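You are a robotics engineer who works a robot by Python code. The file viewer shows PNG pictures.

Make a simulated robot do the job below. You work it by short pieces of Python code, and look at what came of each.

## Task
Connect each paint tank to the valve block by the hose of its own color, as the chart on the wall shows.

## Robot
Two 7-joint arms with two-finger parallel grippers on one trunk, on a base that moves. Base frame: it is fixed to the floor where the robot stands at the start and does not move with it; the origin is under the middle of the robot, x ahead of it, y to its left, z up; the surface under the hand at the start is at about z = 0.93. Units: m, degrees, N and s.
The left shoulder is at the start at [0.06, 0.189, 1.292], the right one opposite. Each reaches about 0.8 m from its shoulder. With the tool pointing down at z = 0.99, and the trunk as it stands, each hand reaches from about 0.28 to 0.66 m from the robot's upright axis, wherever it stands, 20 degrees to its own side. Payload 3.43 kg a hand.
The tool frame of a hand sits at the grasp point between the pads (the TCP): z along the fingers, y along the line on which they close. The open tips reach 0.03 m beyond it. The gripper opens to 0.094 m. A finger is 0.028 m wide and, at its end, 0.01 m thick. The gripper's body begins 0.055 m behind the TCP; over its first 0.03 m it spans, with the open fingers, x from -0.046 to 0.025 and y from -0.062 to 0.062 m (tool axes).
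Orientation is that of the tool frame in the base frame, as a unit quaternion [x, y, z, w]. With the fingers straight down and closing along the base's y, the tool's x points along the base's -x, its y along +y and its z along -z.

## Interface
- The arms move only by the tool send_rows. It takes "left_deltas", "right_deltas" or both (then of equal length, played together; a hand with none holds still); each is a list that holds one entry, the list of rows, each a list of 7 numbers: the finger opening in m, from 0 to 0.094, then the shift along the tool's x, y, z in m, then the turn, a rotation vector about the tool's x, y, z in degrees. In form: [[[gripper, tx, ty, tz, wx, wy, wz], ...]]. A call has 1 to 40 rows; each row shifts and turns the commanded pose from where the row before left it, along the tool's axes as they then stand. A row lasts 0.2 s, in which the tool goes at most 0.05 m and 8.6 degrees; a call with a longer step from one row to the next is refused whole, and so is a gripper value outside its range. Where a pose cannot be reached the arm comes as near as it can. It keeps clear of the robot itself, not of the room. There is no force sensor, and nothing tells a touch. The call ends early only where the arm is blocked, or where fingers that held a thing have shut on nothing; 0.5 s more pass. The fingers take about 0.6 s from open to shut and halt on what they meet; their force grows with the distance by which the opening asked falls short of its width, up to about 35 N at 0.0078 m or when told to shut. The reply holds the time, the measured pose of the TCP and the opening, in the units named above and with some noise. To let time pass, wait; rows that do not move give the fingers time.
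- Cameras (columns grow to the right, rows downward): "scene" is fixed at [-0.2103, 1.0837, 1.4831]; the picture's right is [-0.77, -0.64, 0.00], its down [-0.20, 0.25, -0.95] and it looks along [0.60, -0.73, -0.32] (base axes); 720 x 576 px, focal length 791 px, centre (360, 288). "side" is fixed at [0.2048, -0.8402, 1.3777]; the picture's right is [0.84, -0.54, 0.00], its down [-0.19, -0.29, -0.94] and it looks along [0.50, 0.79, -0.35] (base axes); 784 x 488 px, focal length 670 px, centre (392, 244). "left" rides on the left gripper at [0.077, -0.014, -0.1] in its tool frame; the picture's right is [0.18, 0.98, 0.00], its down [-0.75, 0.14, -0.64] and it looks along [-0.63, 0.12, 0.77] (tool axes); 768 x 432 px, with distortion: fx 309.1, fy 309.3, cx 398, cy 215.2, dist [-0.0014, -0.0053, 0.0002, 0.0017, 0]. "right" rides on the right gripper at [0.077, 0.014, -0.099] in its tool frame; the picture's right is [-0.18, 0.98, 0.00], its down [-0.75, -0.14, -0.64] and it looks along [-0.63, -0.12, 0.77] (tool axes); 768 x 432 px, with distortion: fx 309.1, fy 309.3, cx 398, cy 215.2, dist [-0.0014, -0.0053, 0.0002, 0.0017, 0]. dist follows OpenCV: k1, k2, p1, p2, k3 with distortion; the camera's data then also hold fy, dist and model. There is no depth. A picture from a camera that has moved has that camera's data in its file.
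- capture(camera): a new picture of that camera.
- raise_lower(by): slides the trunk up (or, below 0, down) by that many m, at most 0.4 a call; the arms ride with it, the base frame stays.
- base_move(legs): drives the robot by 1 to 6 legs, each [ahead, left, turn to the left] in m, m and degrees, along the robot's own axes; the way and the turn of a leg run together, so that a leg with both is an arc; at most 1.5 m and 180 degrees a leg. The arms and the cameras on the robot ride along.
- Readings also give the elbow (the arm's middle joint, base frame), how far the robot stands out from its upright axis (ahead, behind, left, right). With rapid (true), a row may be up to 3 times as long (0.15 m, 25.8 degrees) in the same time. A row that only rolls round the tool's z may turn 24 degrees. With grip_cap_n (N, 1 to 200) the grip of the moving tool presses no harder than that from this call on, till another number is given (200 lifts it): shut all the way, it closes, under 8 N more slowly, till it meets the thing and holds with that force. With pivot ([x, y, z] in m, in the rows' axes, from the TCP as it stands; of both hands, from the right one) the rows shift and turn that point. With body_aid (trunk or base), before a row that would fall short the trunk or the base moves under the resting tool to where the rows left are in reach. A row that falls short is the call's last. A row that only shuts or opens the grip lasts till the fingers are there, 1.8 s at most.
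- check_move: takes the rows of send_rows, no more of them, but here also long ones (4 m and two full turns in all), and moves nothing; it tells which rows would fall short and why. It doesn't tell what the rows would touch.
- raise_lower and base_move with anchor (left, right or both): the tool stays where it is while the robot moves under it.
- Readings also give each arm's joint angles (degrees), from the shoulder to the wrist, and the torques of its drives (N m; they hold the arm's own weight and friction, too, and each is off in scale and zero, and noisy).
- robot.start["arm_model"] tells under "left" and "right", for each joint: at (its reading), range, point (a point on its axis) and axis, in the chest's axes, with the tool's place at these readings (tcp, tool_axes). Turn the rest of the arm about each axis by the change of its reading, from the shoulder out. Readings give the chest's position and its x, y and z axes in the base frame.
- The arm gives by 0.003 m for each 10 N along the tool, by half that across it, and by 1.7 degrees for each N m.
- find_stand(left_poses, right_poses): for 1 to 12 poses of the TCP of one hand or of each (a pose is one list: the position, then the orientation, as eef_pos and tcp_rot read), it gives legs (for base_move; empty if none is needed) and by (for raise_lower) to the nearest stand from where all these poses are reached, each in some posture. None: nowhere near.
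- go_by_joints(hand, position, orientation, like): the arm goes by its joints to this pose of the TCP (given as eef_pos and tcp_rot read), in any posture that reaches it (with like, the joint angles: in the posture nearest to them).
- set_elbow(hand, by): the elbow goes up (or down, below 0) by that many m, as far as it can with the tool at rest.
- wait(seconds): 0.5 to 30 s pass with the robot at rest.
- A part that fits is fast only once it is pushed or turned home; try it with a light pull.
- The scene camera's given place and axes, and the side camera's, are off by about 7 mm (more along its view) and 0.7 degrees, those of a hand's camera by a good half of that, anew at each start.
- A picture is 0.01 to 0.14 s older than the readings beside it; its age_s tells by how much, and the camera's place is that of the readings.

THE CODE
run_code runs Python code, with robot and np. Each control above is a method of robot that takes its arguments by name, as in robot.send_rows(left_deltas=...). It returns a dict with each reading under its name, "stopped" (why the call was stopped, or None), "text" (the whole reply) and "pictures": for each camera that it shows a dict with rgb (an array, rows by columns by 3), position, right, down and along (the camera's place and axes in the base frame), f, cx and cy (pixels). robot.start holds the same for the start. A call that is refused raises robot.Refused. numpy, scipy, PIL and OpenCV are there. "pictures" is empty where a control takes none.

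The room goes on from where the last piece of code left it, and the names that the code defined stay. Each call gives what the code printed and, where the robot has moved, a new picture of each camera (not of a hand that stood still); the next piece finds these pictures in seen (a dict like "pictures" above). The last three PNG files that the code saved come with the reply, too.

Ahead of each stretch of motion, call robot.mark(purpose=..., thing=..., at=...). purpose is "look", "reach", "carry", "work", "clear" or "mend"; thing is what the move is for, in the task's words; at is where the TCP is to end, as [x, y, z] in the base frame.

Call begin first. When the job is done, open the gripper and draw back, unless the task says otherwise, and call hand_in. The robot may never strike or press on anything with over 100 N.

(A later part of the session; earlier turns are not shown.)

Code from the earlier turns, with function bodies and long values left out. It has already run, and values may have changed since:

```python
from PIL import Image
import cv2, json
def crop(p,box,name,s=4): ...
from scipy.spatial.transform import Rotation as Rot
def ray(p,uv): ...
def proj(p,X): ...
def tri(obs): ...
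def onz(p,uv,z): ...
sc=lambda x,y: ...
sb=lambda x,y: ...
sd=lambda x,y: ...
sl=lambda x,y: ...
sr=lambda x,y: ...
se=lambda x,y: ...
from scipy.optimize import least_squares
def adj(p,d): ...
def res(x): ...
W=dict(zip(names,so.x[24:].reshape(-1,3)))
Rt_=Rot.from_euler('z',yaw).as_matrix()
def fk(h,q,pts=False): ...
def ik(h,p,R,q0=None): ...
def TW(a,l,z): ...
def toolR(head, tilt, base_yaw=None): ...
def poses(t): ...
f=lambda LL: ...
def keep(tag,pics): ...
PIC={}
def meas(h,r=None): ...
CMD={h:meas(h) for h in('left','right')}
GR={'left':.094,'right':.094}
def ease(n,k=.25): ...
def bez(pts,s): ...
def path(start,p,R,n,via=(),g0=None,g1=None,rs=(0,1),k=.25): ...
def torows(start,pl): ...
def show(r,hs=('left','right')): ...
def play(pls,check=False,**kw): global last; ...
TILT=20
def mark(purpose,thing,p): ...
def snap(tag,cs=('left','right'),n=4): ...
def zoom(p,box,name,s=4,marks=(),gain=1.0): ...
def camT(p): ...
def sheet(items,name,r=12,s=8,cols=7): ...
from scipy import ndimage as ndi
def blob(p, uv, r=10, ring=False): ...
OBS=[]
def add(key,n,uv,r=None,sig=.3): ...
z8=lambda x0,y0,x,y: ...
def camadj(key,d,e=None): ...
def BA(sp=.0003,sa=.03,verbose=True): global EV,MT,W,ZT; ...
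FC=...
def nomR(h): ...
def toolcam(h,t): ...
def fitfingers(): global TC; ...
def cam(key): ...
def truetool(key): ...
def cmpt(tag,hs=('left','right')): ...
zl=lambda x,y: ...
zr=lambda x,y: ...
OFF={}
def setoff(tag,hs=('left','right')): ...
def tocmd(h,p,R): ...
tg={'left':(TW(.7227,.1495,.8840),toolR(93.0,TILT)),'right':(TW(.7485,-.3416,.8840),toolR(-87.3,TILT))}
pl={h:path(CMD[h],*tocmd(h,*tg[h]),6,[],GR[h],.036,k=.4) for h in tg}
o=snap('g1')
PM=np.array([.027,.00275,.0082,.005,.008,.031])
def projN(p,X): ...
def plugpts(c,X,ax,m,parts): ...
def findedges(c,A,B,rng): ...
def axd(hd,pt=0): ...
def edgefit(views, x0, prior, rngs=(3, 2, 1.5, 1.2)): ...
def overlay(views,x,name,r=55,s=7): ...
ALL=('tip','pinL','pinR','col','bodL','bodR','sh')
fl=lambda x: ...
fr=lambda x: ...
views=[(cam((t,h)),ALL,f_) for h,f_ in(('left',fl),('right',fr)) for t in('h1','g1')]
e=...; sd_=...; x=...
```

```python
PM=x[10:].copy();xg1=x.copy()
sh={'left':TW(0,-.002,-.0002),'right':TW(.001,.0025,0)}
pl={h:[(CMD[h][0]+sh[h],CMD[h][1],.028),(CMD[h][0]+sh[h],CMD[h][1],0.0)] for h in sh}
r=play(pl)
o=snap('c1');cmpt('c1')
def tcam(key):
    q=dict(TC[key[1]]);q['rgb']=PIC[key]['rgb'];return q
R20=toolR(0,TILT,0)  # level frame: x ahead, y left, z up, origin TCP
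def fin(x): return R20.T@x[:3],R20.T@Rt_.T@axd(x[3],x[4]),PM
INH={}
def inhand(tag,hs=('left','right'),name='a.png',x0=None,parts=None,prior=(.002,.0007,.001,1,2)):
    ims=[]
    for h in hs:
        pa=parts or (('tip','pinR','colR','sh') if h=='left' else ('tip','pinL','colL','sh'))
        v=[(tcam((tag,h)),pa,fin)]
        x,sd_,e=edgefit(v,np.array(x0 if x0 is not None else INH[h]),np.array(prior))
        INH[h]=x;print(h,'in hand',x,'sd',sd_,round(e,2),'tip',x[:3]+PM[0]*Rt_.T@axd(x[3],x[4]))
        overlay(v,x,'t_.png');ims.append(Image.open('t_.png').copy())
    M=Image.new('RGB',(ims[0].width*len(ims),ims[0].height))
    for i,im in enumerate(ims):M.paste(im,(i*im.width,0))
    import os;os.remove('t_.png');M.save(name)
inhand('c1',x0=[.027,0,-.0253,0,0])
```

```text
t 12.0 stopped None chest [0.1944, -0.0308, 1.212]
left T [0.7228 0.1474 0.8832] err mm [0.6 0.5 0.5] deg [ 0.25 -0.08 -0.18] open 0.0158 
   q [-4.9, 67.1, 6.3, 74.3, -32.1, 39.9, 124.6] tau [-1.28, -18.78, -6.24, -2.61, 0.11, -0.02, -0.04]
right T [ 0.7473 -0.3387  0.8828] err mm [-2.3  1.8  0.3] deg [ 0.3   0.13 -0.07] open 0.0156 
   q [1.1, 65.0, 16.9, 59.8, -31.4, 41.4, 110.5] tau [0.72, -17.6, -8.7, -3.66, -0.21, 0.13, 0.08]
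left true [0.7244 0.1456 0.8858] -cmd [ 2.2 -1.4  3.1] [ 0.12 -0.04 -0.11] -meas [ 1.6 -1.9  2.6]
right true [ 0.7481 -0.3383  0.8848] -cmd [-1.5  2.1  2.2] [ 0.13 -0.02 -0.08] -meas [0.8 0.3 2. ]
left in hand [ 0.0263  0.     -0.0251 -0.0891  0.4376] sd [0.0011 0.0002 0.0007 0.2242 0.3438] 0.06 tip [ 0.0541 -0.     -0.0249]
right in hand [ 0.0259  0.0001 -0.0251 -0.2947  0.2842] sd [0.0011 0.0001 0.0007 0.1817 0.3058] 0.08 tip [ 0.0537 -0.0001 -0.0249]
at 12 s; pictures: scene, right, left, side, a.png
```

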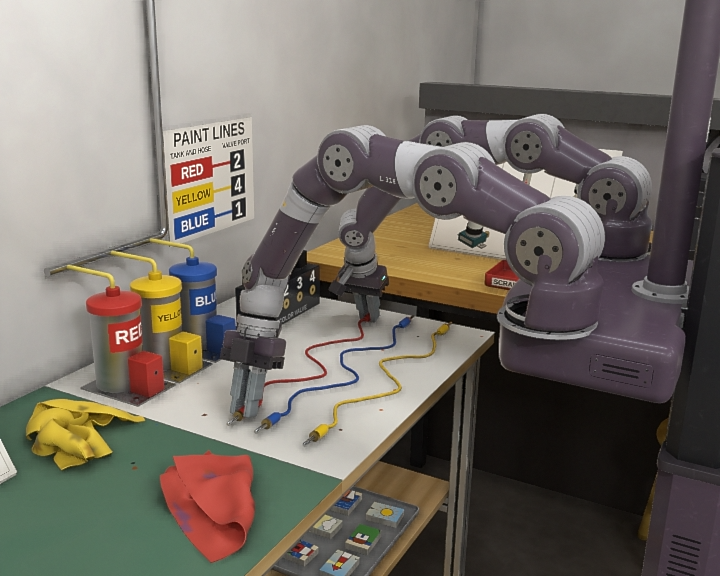

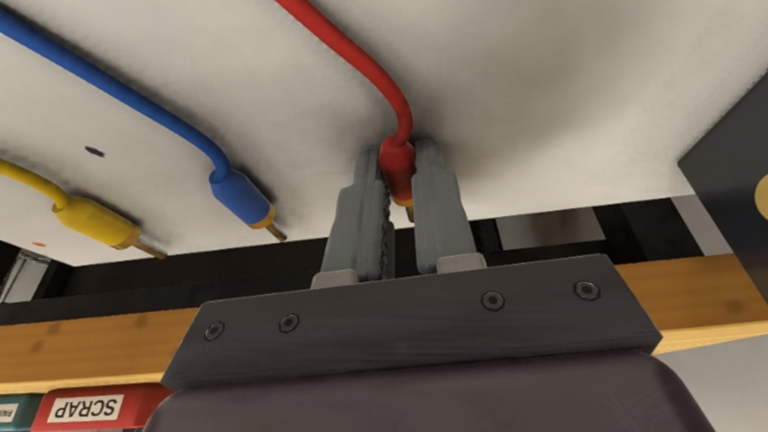

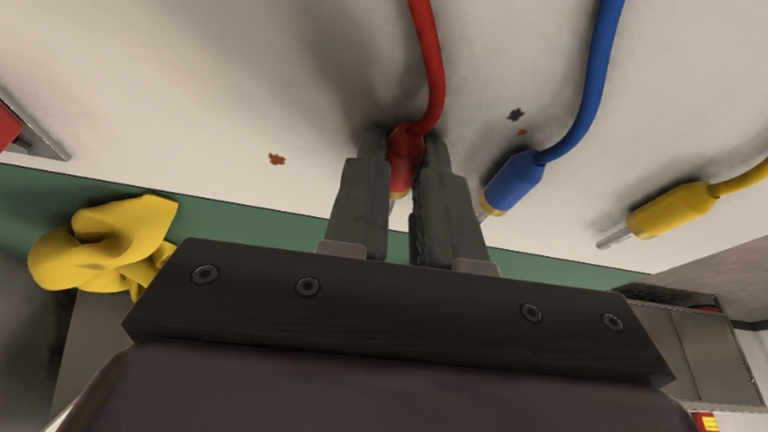

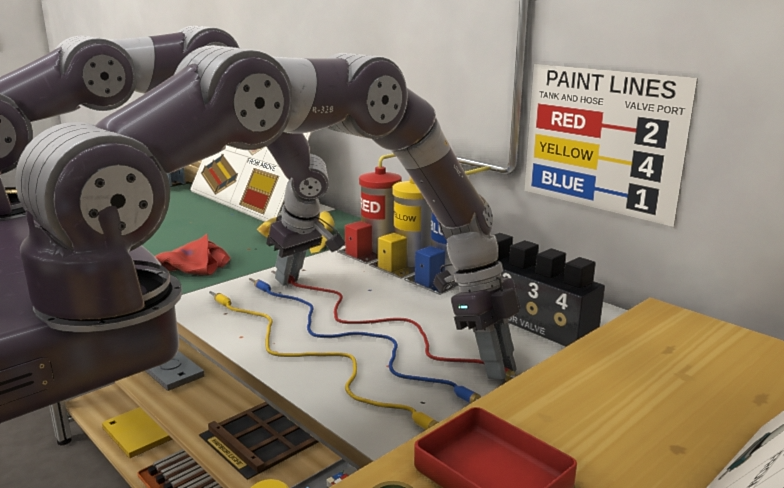

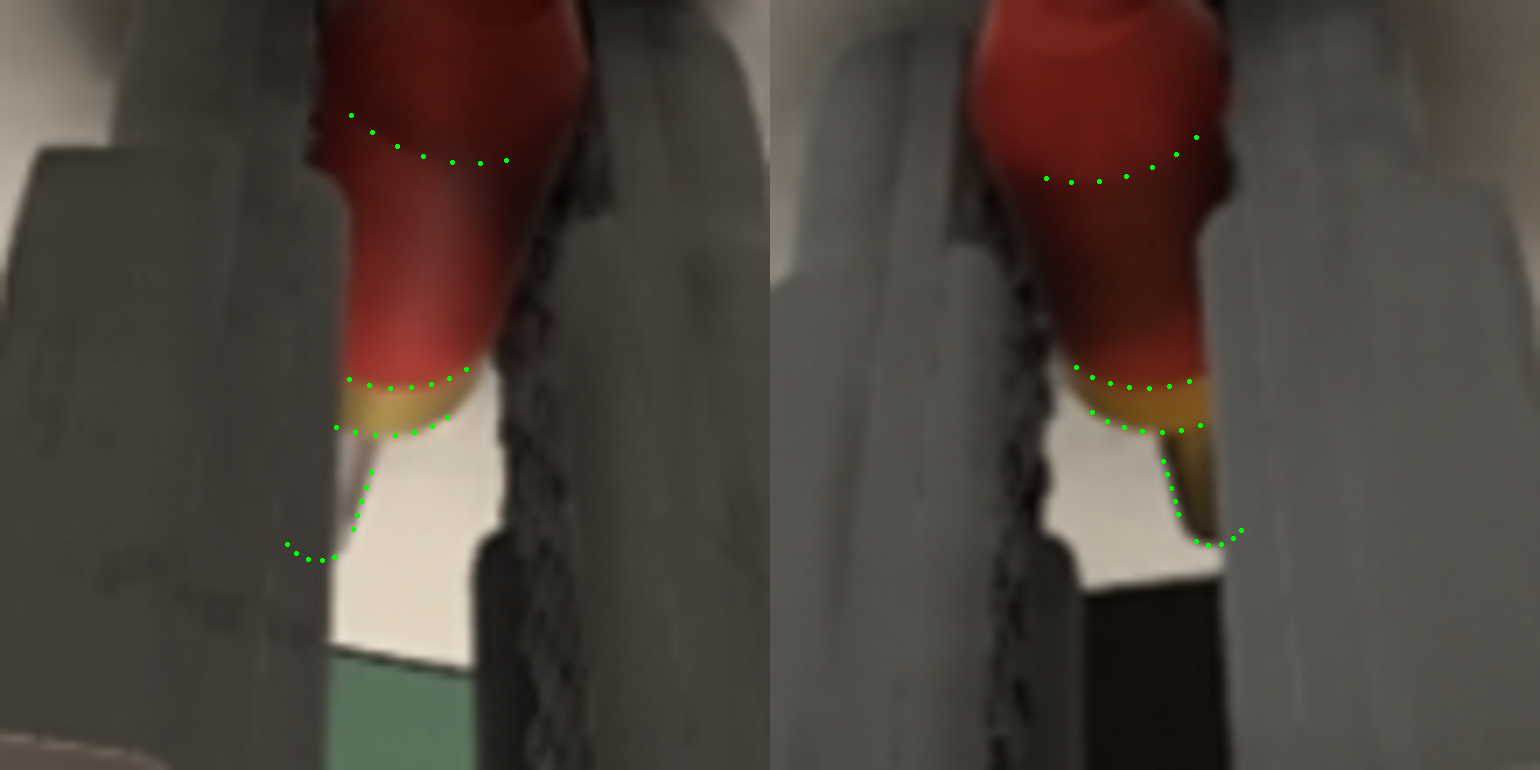

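```python
add(('c1','left'),'s_brown',(277,159),13);add(('c1','left'),'s_blk2',(515,114.5),12);add(('c1','left'),'s_or2',(522,132),7)
add(('c1','right'),'s_black',(94.5,151.5),14);add(('c1','right'),'s_or3',(39,244.5),9)
BA(.0007,.05);fitfingers();cmpt('c1')
tg={'left':TW(.8235,.1684-.008,.9185),'right':TW(.8235,-.2395+.007,.9185)}
mark("carry","red hose",tg['left'])
pl={h:path(CMD[h],tg[h],toolR(0,TILT),16,[CMD[h][0]+[0,0,.06],tg[h]+TW(-.05,0,.005)],0,0,rs=(.06,1),k=.2) for h in tg}
r=play(pl)
o=snap('p1');cmpt('p1');inhand('p1')
zoom(o['left'],(0,0,768,432),'b.png',2);zoom(o['right'],(0,0,768,432),'c.png',2)
```

```text
cost 10.318131601455622 nobs 54 table 0.8501155995000875 0.0021552234296228104
scene [-1.5  2.8 -0.4] [-0.14  0.27 -0.94] +- [2.6 3.1 2.6] [0.09 0.1  0.08]
side [-3.4  0.7  8.2] [ 0.16  0.   -0.32] +- [2.8 3.2 2.9] [0.13 0.14 0.13]
left [-1.1  3.2  1.8] [-0.12 -0.13 -0.15] +- [1.1 1.8 1.4] [0.14 0.11 0.08]
right [-2.3 -1.6 -1.9] [-0.23  0.2   0.17] +- [1.  1.8 1.4] [0.12 0.09 0.08]
('c1', 'left') [-0.1  0.5 -0.5] [ 0.   -0.01  0.01]
('c1', 'right') [ 0.4 -0.2 -0.2] [-0.   -0.    0.01]
('g1', 'left') [0.4 0.2 0.2] [-0.    0.01 -0.02]
('g1', 'right') [-0.2  0.4 -0.2] [ 0.01 -0.   -0.01]
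('h1', 'left') [-0.4 -0.6  0.4] [-0.  0.  0.]
('h1', 'right') [-0.1 -0.2  0.2] [-0.    0.01  0.  ]
('s0', 'left') [ 0.1  0.1 -0. ] [-0.01 -0.01  0.02]
('s0', 'right') [-0.1 -0.1 -0.2] [-0.01  0.02 -0.  ]
('s1', 'left') [-0.1 -0.2 -0. ] [-0.    0.01 -0.01]
('s1', 'right') [-0.  -0.1  0.4] [ 0.02 -0.02 -0.01]
Bt [ 0.8966 -0.0414  0.8953] [1.  0.9 2.2]
Rt [0.8977 0.1686 0.895 ] [1.1 0.8 2.2]
Yt [0.8973 0.0636 0.8949] [1.1 0.9 2.2]
s_black [ 0.6174 -0.3145  0.8501] [0.8 0.8 2.2]
s_blk2 [0.6835 0.1224 0.8501] [0.9 0.6 2.2]
s_blue [0.816  0.0167 0.8501] [1.  0.7 2.2]
s_br2 [0.5621 0.1133 0.8501] [0.9 0.7 2.2]
s_brown [0.7835 0.1829 0.8501] [0.9 0.6 2.2]
s_or2 [0.6756 0.13   0.8501] [0.9 0.6 2.2]
s_or3 [ 0.5016 -0.383   0.8501] [0.9 0.8 2.2]
s_orange [0.5363 0.0189 0.8501] [0.9 0.7 2.2]
v1 [ 0.8971 -0.1854  0.8948] [1.  0.9 2.2]
v2 [ 0.8969 -0.2394  0.8948] [1.1 1.  2.2]
v3 [ 0.8969 -0.2932  0.8946] [1.2 1.  2.3]
v4 [ 0.8967 -0.3474  0.8947] [1.1 1.  2.2]
[ 0.0725 -0.0141 -0.0978  0.0796  0.0126 -0.0994  0.0013] 0.3460063761392007
left implied nominal mount [ 0.0762 -0.0137 -0.0971]
right implied nominal mount [ 0.0768  0.0143 -0.099 ]
left true [0.7238 0.1465 0.8846] -cmd [ 1.6 -0.4  2. ] [ 0.12 -0.04 -0.1 ] -meas [ 1.  -0.9  1.4]
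right true [ 0.7486 -0.3386  0.8843] -cmd [-1.1  1.8  1.7] [ 0.13 -0.02 -0.07] -meas [1.3 0.1 1.5]
t 15.6 stopped None chest [0.1964, -0.0301, 1.2127]
left T [0.825  0.16   0.9176] err mm [ 1.5 -0.4 -0.9] deg [-0.03 -0.02  0.14] open 0.0157 
   q [4.8, 70.1, -3.4, 73.3, 4.7, 19.9, -8.6] tau [-0.41, -21.94, -7.85, -4.18, 0.02, -0.75, -0.03]
right T [ 0.8237 -0.2309  0.9194] err mm [0.2 1.6 0.9] deg [ 0.21 -0.04  0.07] open 0.0156 
   q [-3.0, 64.6, 7.6, 67.2, -2.2, 20.5, 4.7] tau [0.98, -18.19, -9.32, -4.4, -0.03, -0.4, 0.08]
left true [0.8228 0.1601 0.9202] -cmd [-0.7 -0.3  1.7] [-0.02 -0.08  0.14] -meas [-2.2  0.1  2.6]
right true [ 0.8229 -0.2314  0.9199] -cmd [-0.6  1.1  1.4] [ 0.2  -0.04  0.06] -meas [-0.9 -0.5  0.5]
left in hand [ 0.0277 -0.0006 -0.0257 -1.5589  1.4629] sd [0.0014 0.0002 0.0009 0.2507 0.5516] 0.2 tip [ 0.0555 -0.0013 -0.025 ]
right in hand [ 0.026  -0.0001 -0.0252 -0.6664  0.2411] sd [0.001  0.0001 0.0006 0.1685 0.2945] 0.09 tip [ 0.0539 -0.0004 -0.0251]
at 16 s; pictures: scene, right, left, side, a.png, b.png, c.png
```

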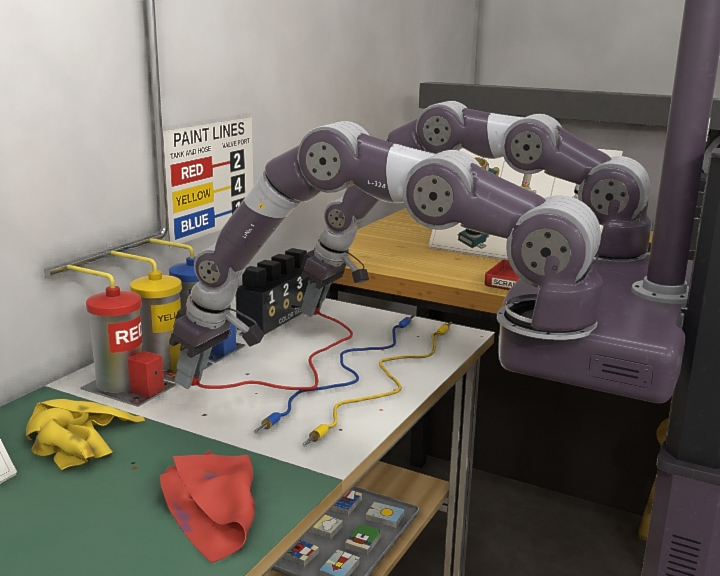

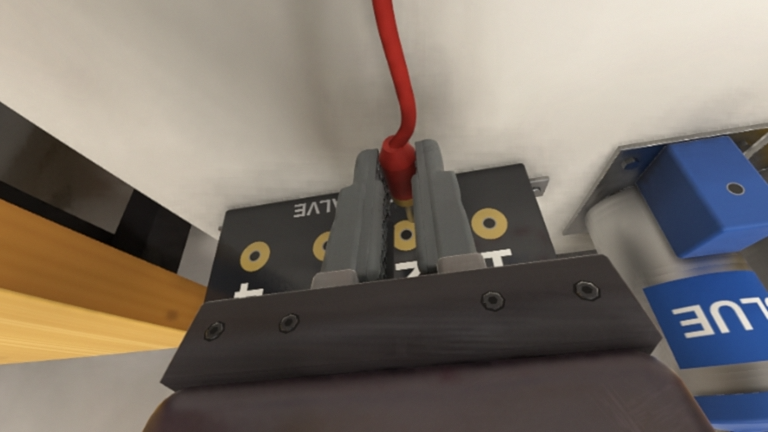

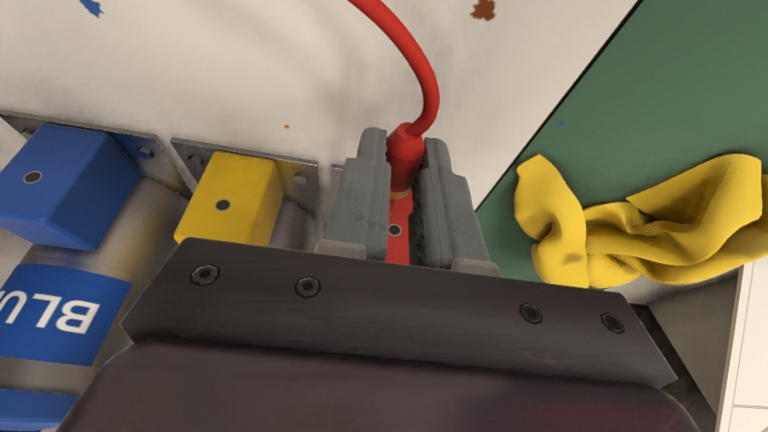

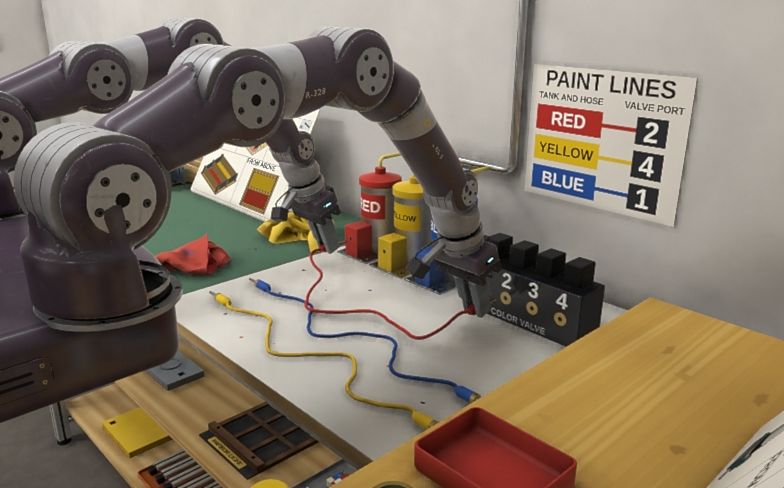

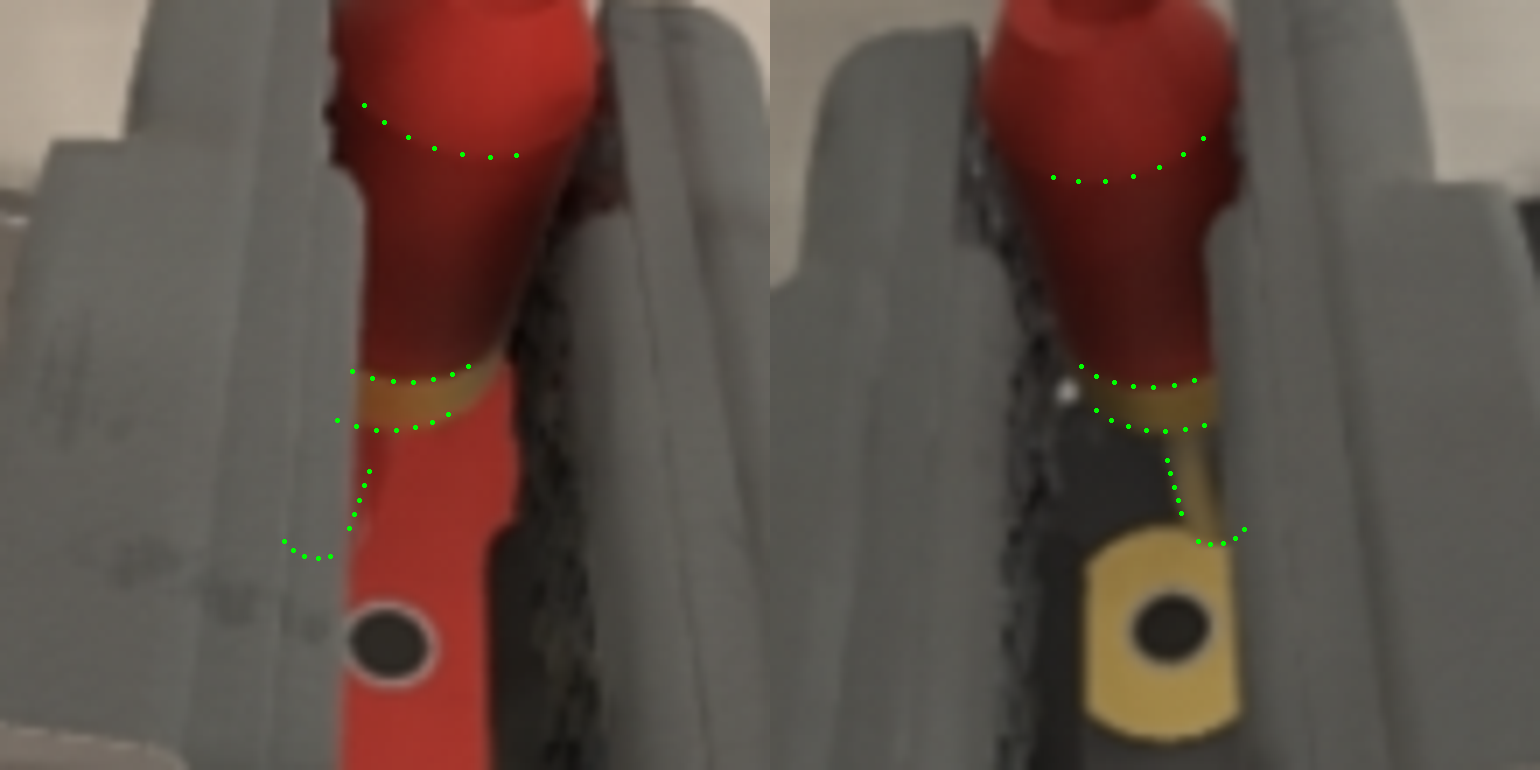

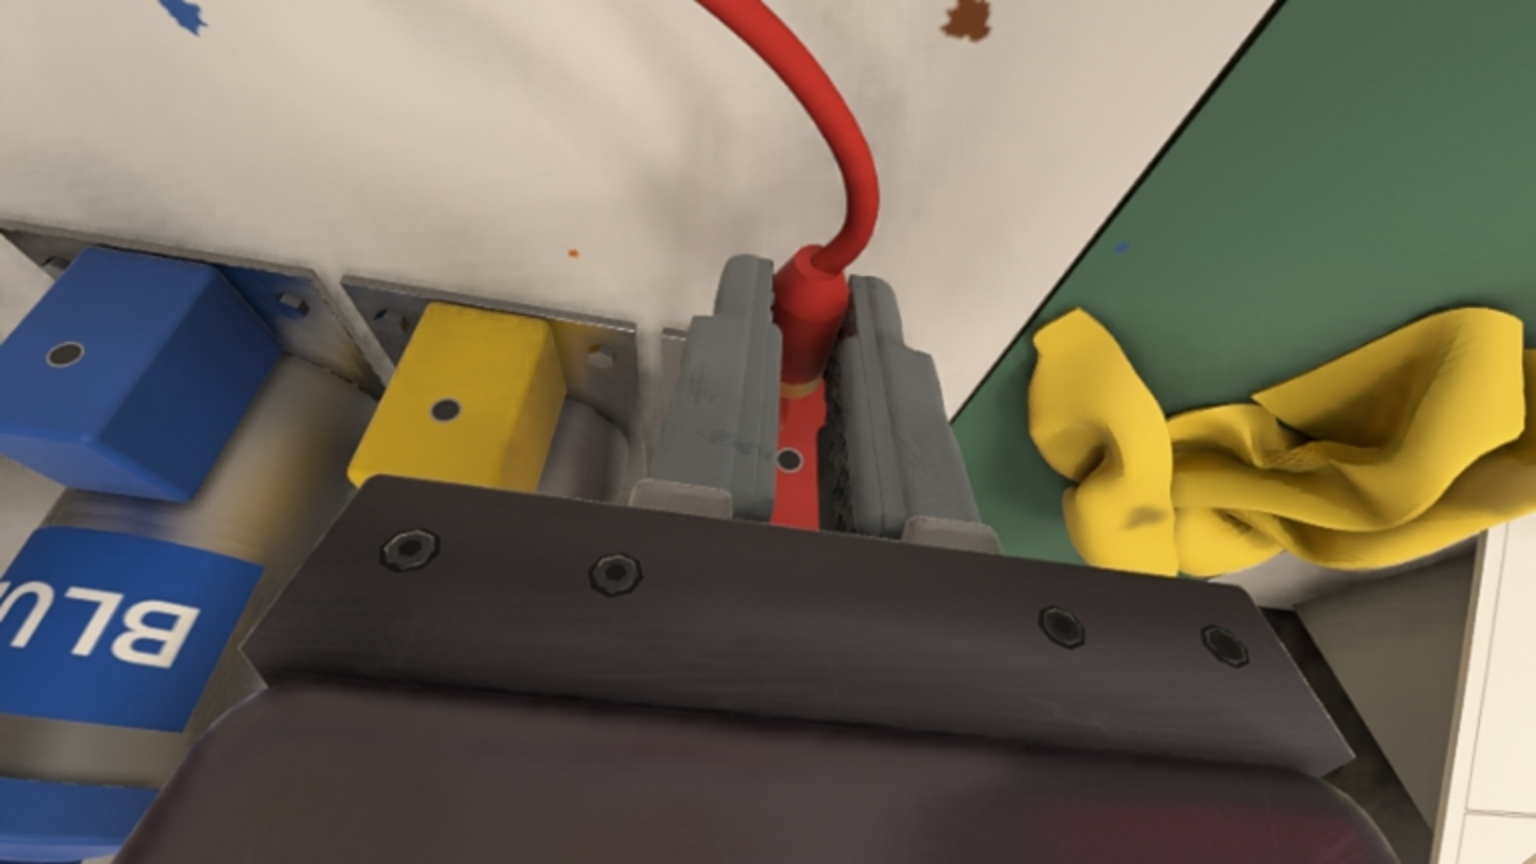

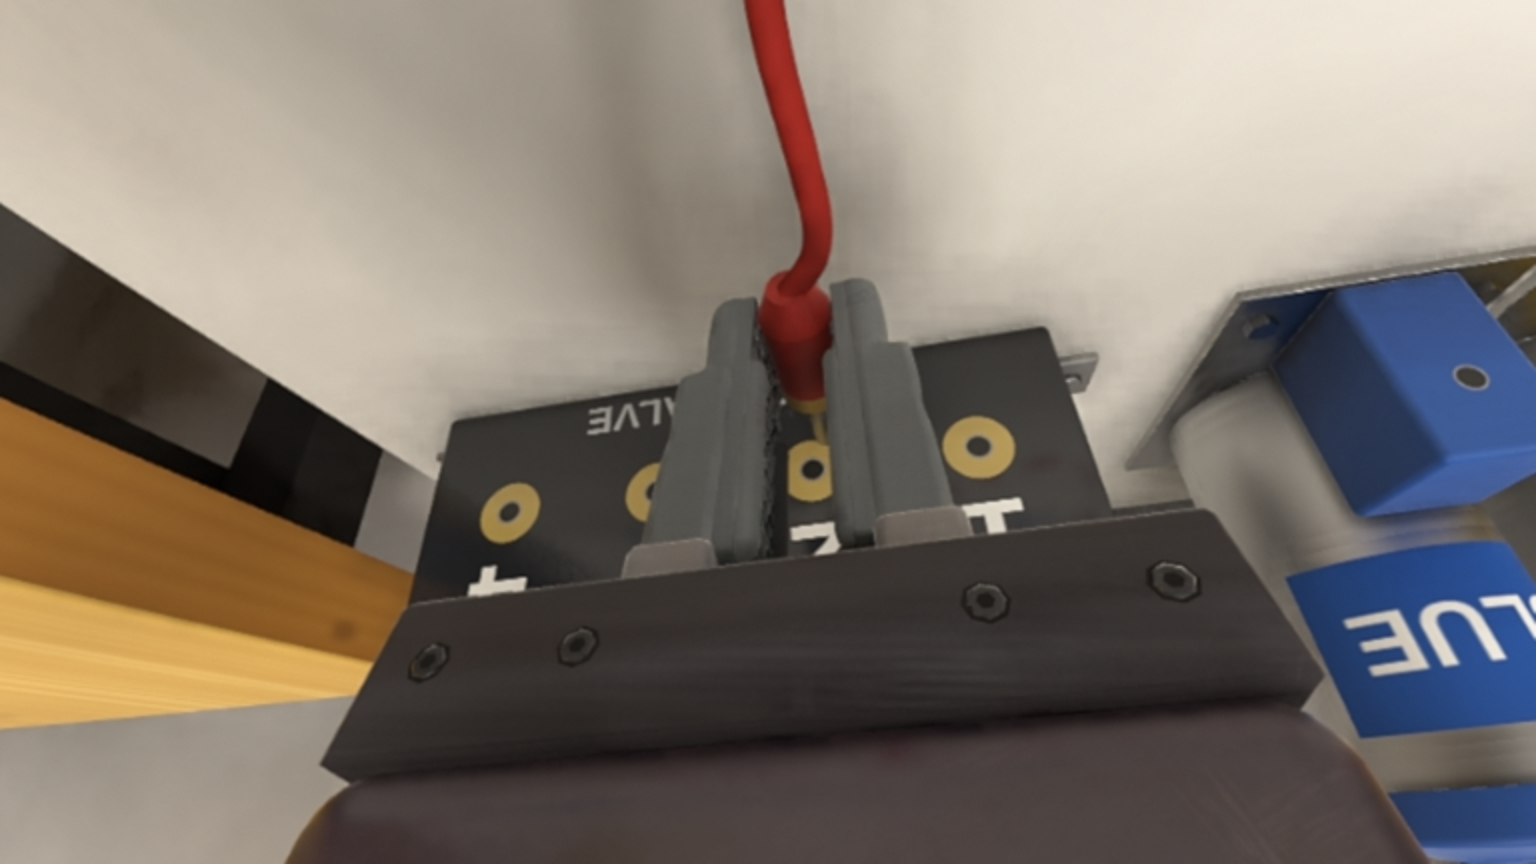

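```python
def addh(key,n,uv,r=8,sig=.15):
    u=blob(PIC[key],uv,r)
    if np.linalg.norm(u-uv)>1.5:print('shift',key,n,uv,u)
    OBS.append((key,n,u,sig));return u
def hole(p,X,r0=.0036):
    # fit the dark disc's rim (dark->bright, outward) and give the picture place of its centre
    t=np.radians(np.arange(0,360,15));ring=np.array([TW(0,np.cos(a),np.sin(a)) for a in t])
    c0=proj(p,X);E=projN(p,X+r0*ring)-c0;g=p['rgb'].astype(float).mean(2);c=c0.copy()
    def score(c):
        f=lambda k:ndi.map_coordinates(g,(c+E*k-.5).T[::-1],order=1)
        return (f(1.15)-f(.8)).mean()
    c=max([c0+[i,j] for i in np.arange(-5,5.1,.5) for j in np.arange(-5,5.1,.5)],key=score)
    for _ in range(3):
        ks=np.arange(.5,1.4,.02);Q=c+E[:,None]*ks[None,:,None]-.5
        pr=ndi.gaussian_filter1d(ndi.map_coordinates(g,[Q[...,1],Q[...,0]],order=1),3,axis=1,order=1);k=ks[pr.argmax(1)]
        L=np.linalg.norm(E,axis=1);A=np.c_[E/L[:,None],L]
        s=least_squares(lambda z:A@z-k*L,[0,0,1],loss='soft_l1',f_scale=.15);c=c+s.x[:2]
    return c,s.x[2]*r0,np.abs(s.fun).mean()
def addports(tag,h,ns):
    for n in ns:
        c,rr,e=hole(cam((tag,h)),W[n]);print(n,c,round(rr*1000,2),round(e,2));OBS.append(((tag,h),n,c,.15))
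addports('p1','left',['Rt','Yt','Bt']);addports('p1','right',['v1','v2','v4','Bt'])
BA(.0008,.05);fitfingers();cmpt('p1')
inhand('c1',x0=[.0263,0,-.0251,0,0.3])
inhand('p1',hs=['left'],parts=('colR','sh'),prior=(.0005,.0002,.0003,.2,.5))
inhand('p1',hs=['right'],prior=(.0005,.0002,.0003,.2,.5))
def tipw(tag,h):
    p,R=truetool((tag,h));X,ax,m=fin(INH[h]);return p+R@(X+ax*m[0]),R@ax
def gap(tag,h,n):
    t,ax=tipw(tag,h);g=Rt_.T@(W[n]-t);a=Rt_.T@ax;print(h,n,'port-tip mm',np.round(g*1000,2),'yaw,pitch',np.round(np.degrees(a[1:]),2));return g
gl=gap('p1','left','Rt');gr_=gap('p1','right','v2')
```

```text
Rt [394.5839 230.0018] 3.5 0.12
Yt [222.8725 205.0111] 3.67 0.12
Bt [ 32.6855 177.1264] 3.53 0.15
v1 [489.2977 223.1558] 3.58 0.13
v2 [406.2996 234.7617] 3.53 0.13
v4 [254.7501 256.0392] 3.56 0.15
Bt [735.6073 188.7623] 3.48 0.12
cost 11.302814677681075 nobs 61 table 0.8500658925223289 0.002047973719776486
scene [-1.6  3.2 -0.3] [-0.14  0.28 -0.95] +- [2.6 2.6 2.4] [0.08 0.09 0.08]
side [-2.9  1.3  8.6] [ 0.18 -0.05 -0.33] +- [2.5 3.  2.6] [0.12 0.12 0.11]
left [-0.4  3.4  2.6] [-0.03 -0.19 -0.21] +- [0.8 1.7 1.1] [0.11 0.09 0.07]
right [-2.5 -1.6 -2.1] [-0.19  0.23  0.15] +- [0.7 1.7 1.1] [0.11 0.08 0.06]
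('c1', 'left') [-0.1  0.5 -0.4] [ 0.   -0.01  0.01]
('c1', 'right') [ 0.4 -0.2 -0.2] [-0.   -0.    0.01]
('g1', 'left') [0.5 0.1 0.4] [-0.    0.01 -0.02]
('g1', 'right') [-0.2  0.4 -0.2] [ 0. -0. -0.]
('h1', 'left') [-0.4 -0.5  0.6] [ 0.   -0.    0.01]
('h1', 'right') [-0.2 -0.2  0.2] [-0.    0.01  0.  ]
('p1', 'left') [ 0.4  0.1 -0.2] [-0.01  0.    0.01]
('p1', 'right') [-0.3 -0.  -0. ] [0.   0.   0.01]
('s0', 'left') [0.  0.2 0.1] [-0.01 -0.01  0.01]
('s0', 'right') [-0.1 -0.2 -0.2] [-0.01  0.01 -0.01]
('s1', 'left') [-0.2 -0.3 -0.2] [ 0.    0.01 -0.02]
('s1', 'right') [0.1 0.  0.4] [ 0.02 -0.02 -0.01]
Bt [ 0.8961 -0.0412  0.8951] [0.6 0.7 2. ]
Rt [0.8971 0.1691 0.8951] [0.7 0.7 2. ]
Yt [0.8967 0.0637 0.8951] [0.8 0.7 2. ]
s_black [ 0.6171 -0.3144  0.8501] [0.7 0.6 2.1]
s_blk2 [0.683  0.1227 0.8501] [0.7 0.5 2. ]
s_blue [0.8155 0.017  0.8501] [0.7 0.6 2. ]
s_br2 [0.5618 0.1135 0.8501] [0.7 0.6 2.1]
s_brown [0.783  0.1833 0.8501] [0.6 0.6 2. ]
s_or2 [0.6752 0.1304 0.8501] [0.7 0.5 2.1]
s_or3 [ 0.5013 -0.383   0.8501] [0.8 0.7 2. ]
s_orange [0.536  0.0191 0.8501] [0.8 0.7 2.1]
v1 [ 0.8966 -0.1848  0.8947] [0.8 0.6 2. ]
v2 [ 0.8965 -0.2389  0.8947] [0.9 0.6 2.1]
v3 [ 0.8965 -0.2928  0.8946] [1.  0.9 2.1]
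v4 [ 0.8963 -0.347   0.8948] [0.9 0.8 2.1]
[ 0.0723 -0.0139 -0.0979  0.0795  0.0125 -0.0995  0.0013] 0.3430430970685734
left implied nominal mount [ 0.0766 -0.0143 -0.0977]
right implied nominal mount [ 0.0766  0.0145 -0.0989]
left true [0.8238 0.1608 0.9196] -cmd [0.3 0.4 1.1] [-0.03 -0.08  0.15] -meas [-1.2  0.8  2. ]
right true [ 0.8223 -0.2317  0.9198] -cmd [-1.2  0.8  1.3] [ 0.2  -0.03  0.06] -meas [-1.4 -0.7  0.4]
left in hand [ 0.026  -0.     -0.0249 -0.1378  0.2543] sd [0.001  0.0002 0.0007 0.2222 0.3349] 0.05 tip [ 0.0538 -0.0001 -0.0248]
right in hand [ 0.0256  0.0001 -0.0249 -0.2537  0.1596] sd [0.0011 0.0001 0.0007 0.1811 0.2961] 0.09 tip [ 0.0535 -0.     -0.0249]
left in hand [ 0.0259  0.0001 -0.025  -0.1293  0.1291] sd [0.0003 0.0001 0.0002 0.1775 0.2379] 0.1 tip [ 0.0538  0.     -0.0249]
right in hand [ 0.0256 -0.     -0.025  -0.5164  0.0889] sd [0.0003 0.0001 0.0002 0.1503 0.1489] 0.09 tip [ 0.0534 -0.0003 -0.0249]
left Rt port-tip mm [19.5   8.1   0.32] yaw,pitch [0.02 0.21]
right v2 port-tip mm [20.69 -7.12 -0.22] yaw,pitch [-0.45  0.12]
at 16 s; pictures: a.png
```

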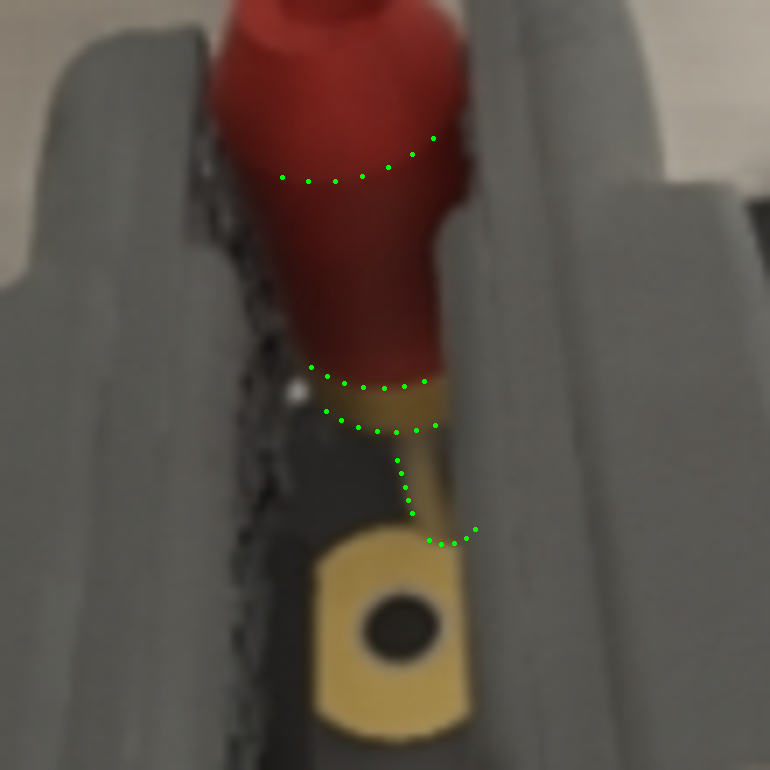

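```python
def shift(d,n,k=.4,via=None,**kw):
    pl={h:path(CMD[h],CMD[h][0]+TW(*d[h]),CMD[h][1],n,[CMD[h][0]+TW(*via[h])] if via else [],GR[h],GR[h],k=k) for h in d}
    return play(pl,**kw)
def locate(tag,h,ns):
    # camera pose of this picture from the ports that it shows
    key=(tag,h);EV.pop(key,None);ob=[]
    for n in ns:
        c,rr,e=hole(cam(key),W[n])
        if e<.3 and .0032<rr<.0039: ob.append((n,c))
        else: print('drop',n,c,rr,e)
    def f(e):
        c=camadj(key,MT[h],e);return np.r_[np.concatenate([(proj(c,W[n])-uv)/.15 for n,uv in ob]),e[:3]/.0008,e[3:]/np.radians(.05)]
    s=least_squares(f,np.zeros(6),x_scale=.001);EV[key]=s.x;print(key,np.round(Rt_.T@s.x[:3]*1000,2),'cost',round(s.cost,2))
d={'left':gl-[.003,0,0],'right':gr_-[.003,0,0]}
r=shift(d,4,via={h:d[h]*[.4,1,1] for h in d})
o=snap('m1');locate('m1','left',['Yt','Bt']);locate('m1','right',['v1','v4']);cmpt('m1')
gl=gap('m1','left','Rt');gr_=gap('m1','right','v2')
def mouth(tag,hn,name='a.png',r=30,s=12):
    M=Image.new('RGB',(2*r*s*len(hn),2*r*s));t=np.radians(np.arange(0,360,30))
    for i,(h,n) in enumerate(hn.items()):
        c=cam((tag,h));m=np.round(proj(c,W[n])).astype(int)
        M.paste(zoom(c,(m[0]-r,m[1]-r,m[0]+r,m[1]+r),None,s,projN(c,[W[n]+.0035*TW(0,np.cos(a),np.sin(a)) for a in t]),gain=1.4),(2*r*s*i,0))
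    M.save(name)
mouth('m1',{'left':'Rt','right':'v2'})
```

```text
t 17.0 stopped None chest [0.1963, -0.0302, 1.2127]
left T [0.8404 0.1697 0.9183] err mm [ 0.4  1.2 -0.5] deg [-0.03 -0.02  0.14] open 0.0157 
   q [5.5, 73.6, -5.1, 67.3, 4.4, 24.1, -8.9] tau [-0.3, -22.55, -7.91, -4.31, 0.08, -0.8, -0.07]
right T [ 0.8401 -0.2389  0.9189] err mm [-1.1  0.8  0.6] deg [ 0.12 -0.03 -0.06] open 0.0156 
   q [-2.1, 68.5, 5.3, 61.6, -1.1, 24.4, 2.9] tau [0.72, -18.61, -9.66, -4.76, -0.05, -0.38, 0.08]
drop Bt [ -3.7923 157.463 ] 0.0020142633519926994 0.524339362368079
('m1', 'left') [ 0.39 -0.48  1.14] cost 1.39
('m1', 'right') [ 1.07 -0.2  -0.34] cost 1.44
left true [0.8402 0.1692 0.92  ] -cmd [0.2 0.7 1.1] [ 0.01 -0.17  0.12] -meas [-0.2 -0.5  1.7]
right true [ 0.8398 -0.2393  0.9195] -cmd [-1.4  0.3  1.2] [ 0.17 -0.03  0.02] -meas [-0.3 -0.5  0.6]
left Rt port-tip mm [ 3.09 -0.25 -0.13] yaw,pitch [-0.01  0.3 ]
right v2 port-tip mm [3.27 0.6  0.17] yaw,pitch [-0.5   0.12]
at 17 s; pictures: scene, right, left, side, a.png
```

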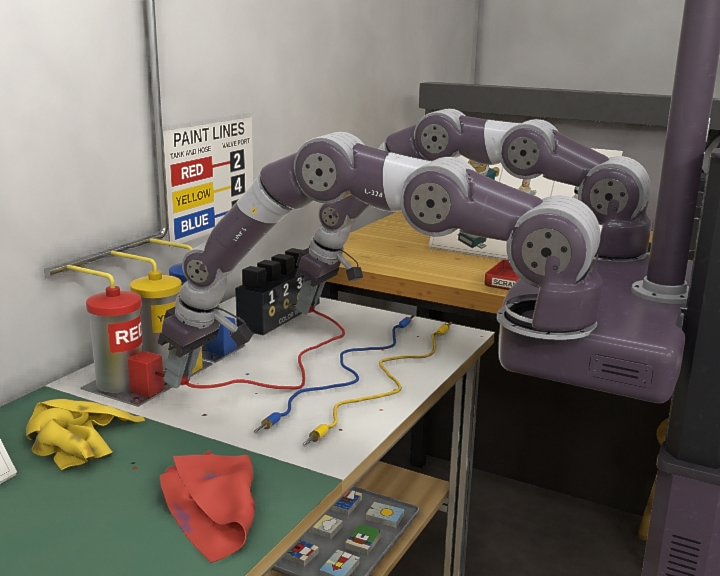

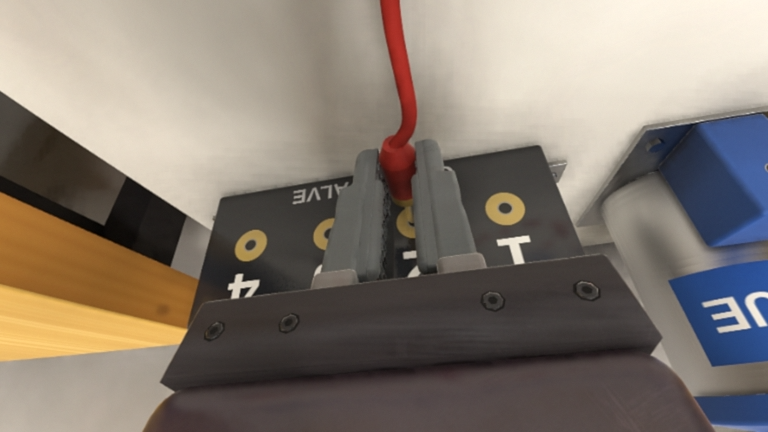

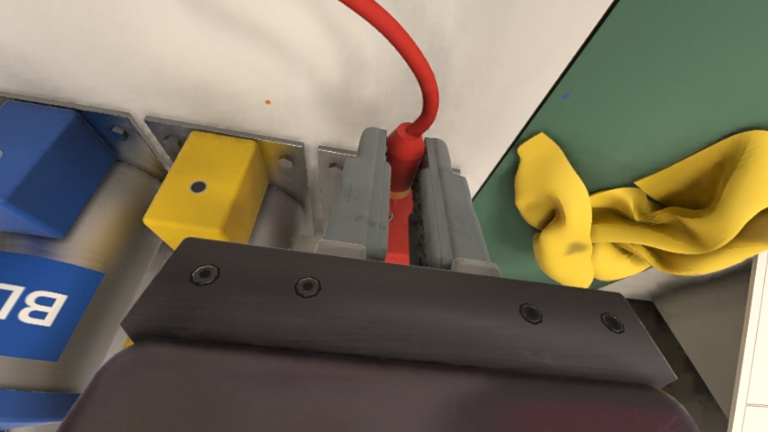

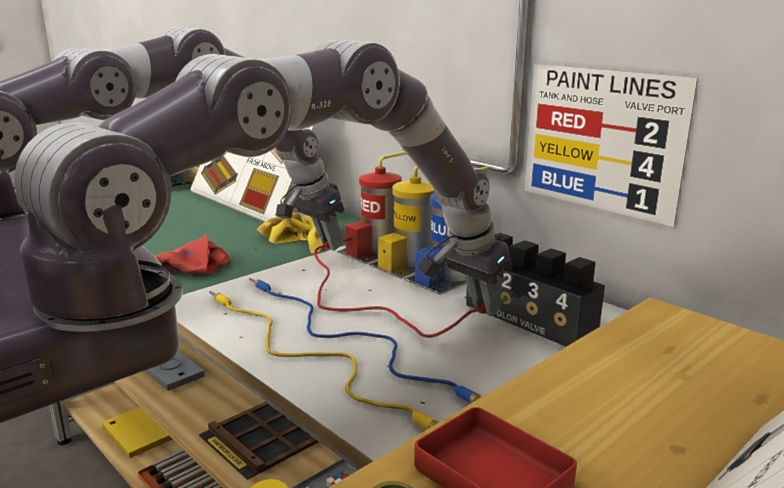

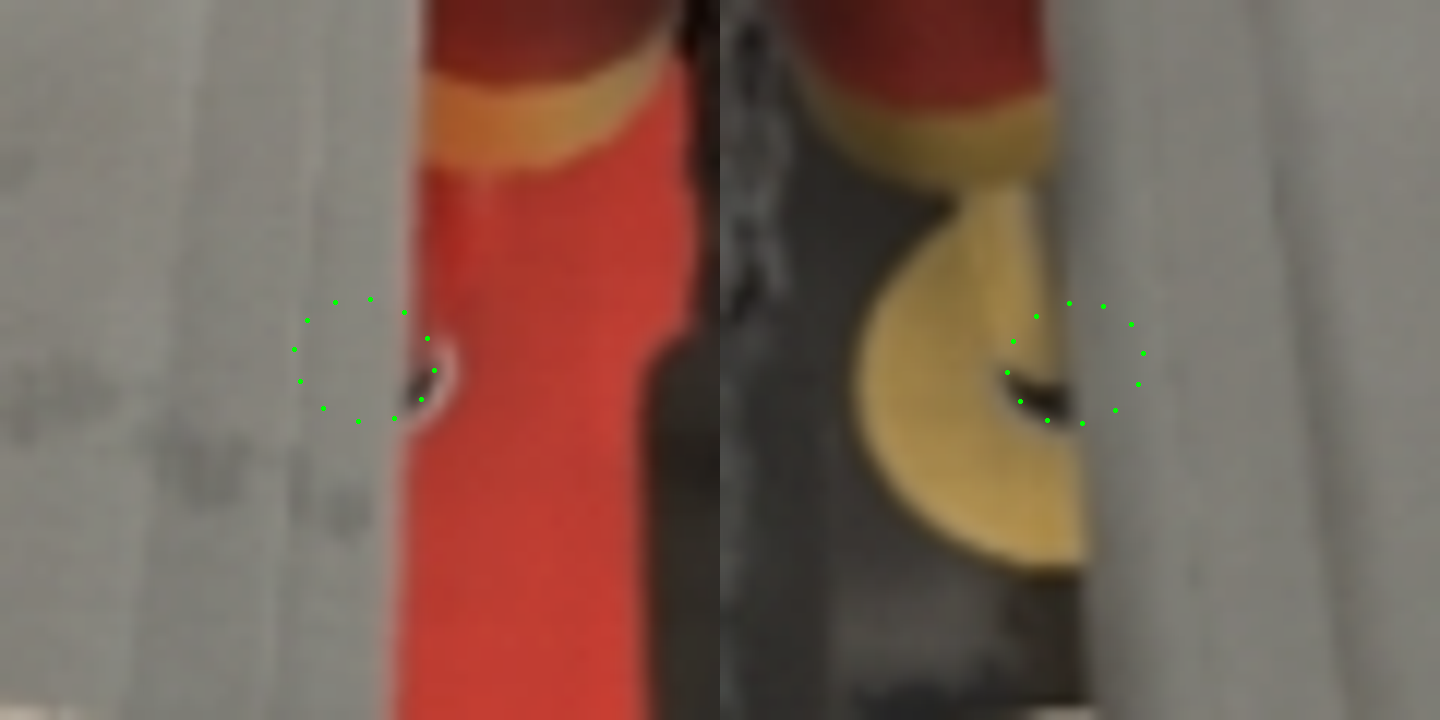

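```python
mark("work","red hose",CMD['left'][0]+TW(.031,0,0))
d={'left':np.array([.013,-.0001,-.0001]),'right':np.array([.013,.0005,.0001])}
r=shift(d,4,via={h:d[h]*[.2,1,1] for h in d})
o=snap('i1');locate('i1','left',['Yt']);locate('i1','right',['v1','v4']);cmpt('i1')
gl=gap('i1','left','Rt');gr_=gap('i1','right','v2')
INH0=dict(INH)
def slip(tag,hs=('left','right')):
    for h in hs:
        v=[(tcam((tag,h)),('colR','sh') if h=='left' else ('colL','sh'),fin)]
        x,sd_,e=edgefit(v,INH[h],np.array((.002,.0002,.0001,.2,2)));print(h,'slip',np.round((x-INH[h])*[1000,1000,1000,1,1],2),round(e,2))
slip('i1')
mouth('i1',{'left':'Rt','right':'v2'})
```

```text
t 18.1 stopped None chest [0.1936, -0.0307, 1.2124]
left T [0.853  0.169  0.9191] err mm [0.  0.6 0.4] deg [-0.1  0.1 -0.1] open 0.0157 
   q [5.5, 76.9, -6.6, 61.9, 4.2, 28.0, -8.7] tau [1.11, -23.38, -8.93, -5.28, 0.01, -1.63, 0.04]
right T [ 0.8523 -0.24    0.9193] err mm [-1.9 -0.9  0.9] deg [ 0.24  0.07 -0.04] open 0.0156 
   q [-2.1, 72.1, 3.2, 56.7, -1.0, 28.1, 2.8] tau [1.24, -18.87, -10.97, -6.26, -0.01, -0.85, 0.04]
('i1', 'left') [ 0.42 -0.    0.66] cost 0.51
('i1', 'right') [ 1.33  0.49 -0.09] cost 1.85
left true [0.8515 0.169  0.9208] -cmd [-1.5  0.6  2. ] [-0.17  0.15 -0.07] -meas [-1.5  0.1  1.7]
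right true [ 0.8515 -0.2388  0.9204] -cmd [-2.7  0.3  2. ] [0.17 0.03 0.01] -meas [-0.8  1.2  1.1]
left Rt port-tip mm [-8.11  0.15 -0.63] yaw,pitch [-0.2  -0.02]
right v2 port-tip mm [-8.46  0.1  -0.68] yaw,pitch [-0.51  0.05]
left slip [ 0.04 -0.02 -0.    0.06  0.12] 0.08
right slip [ 0.2  -0.   -0.   -0.01  0.29] 0.1
at 18 s; pictures: scene, right, left, side, a.png
```

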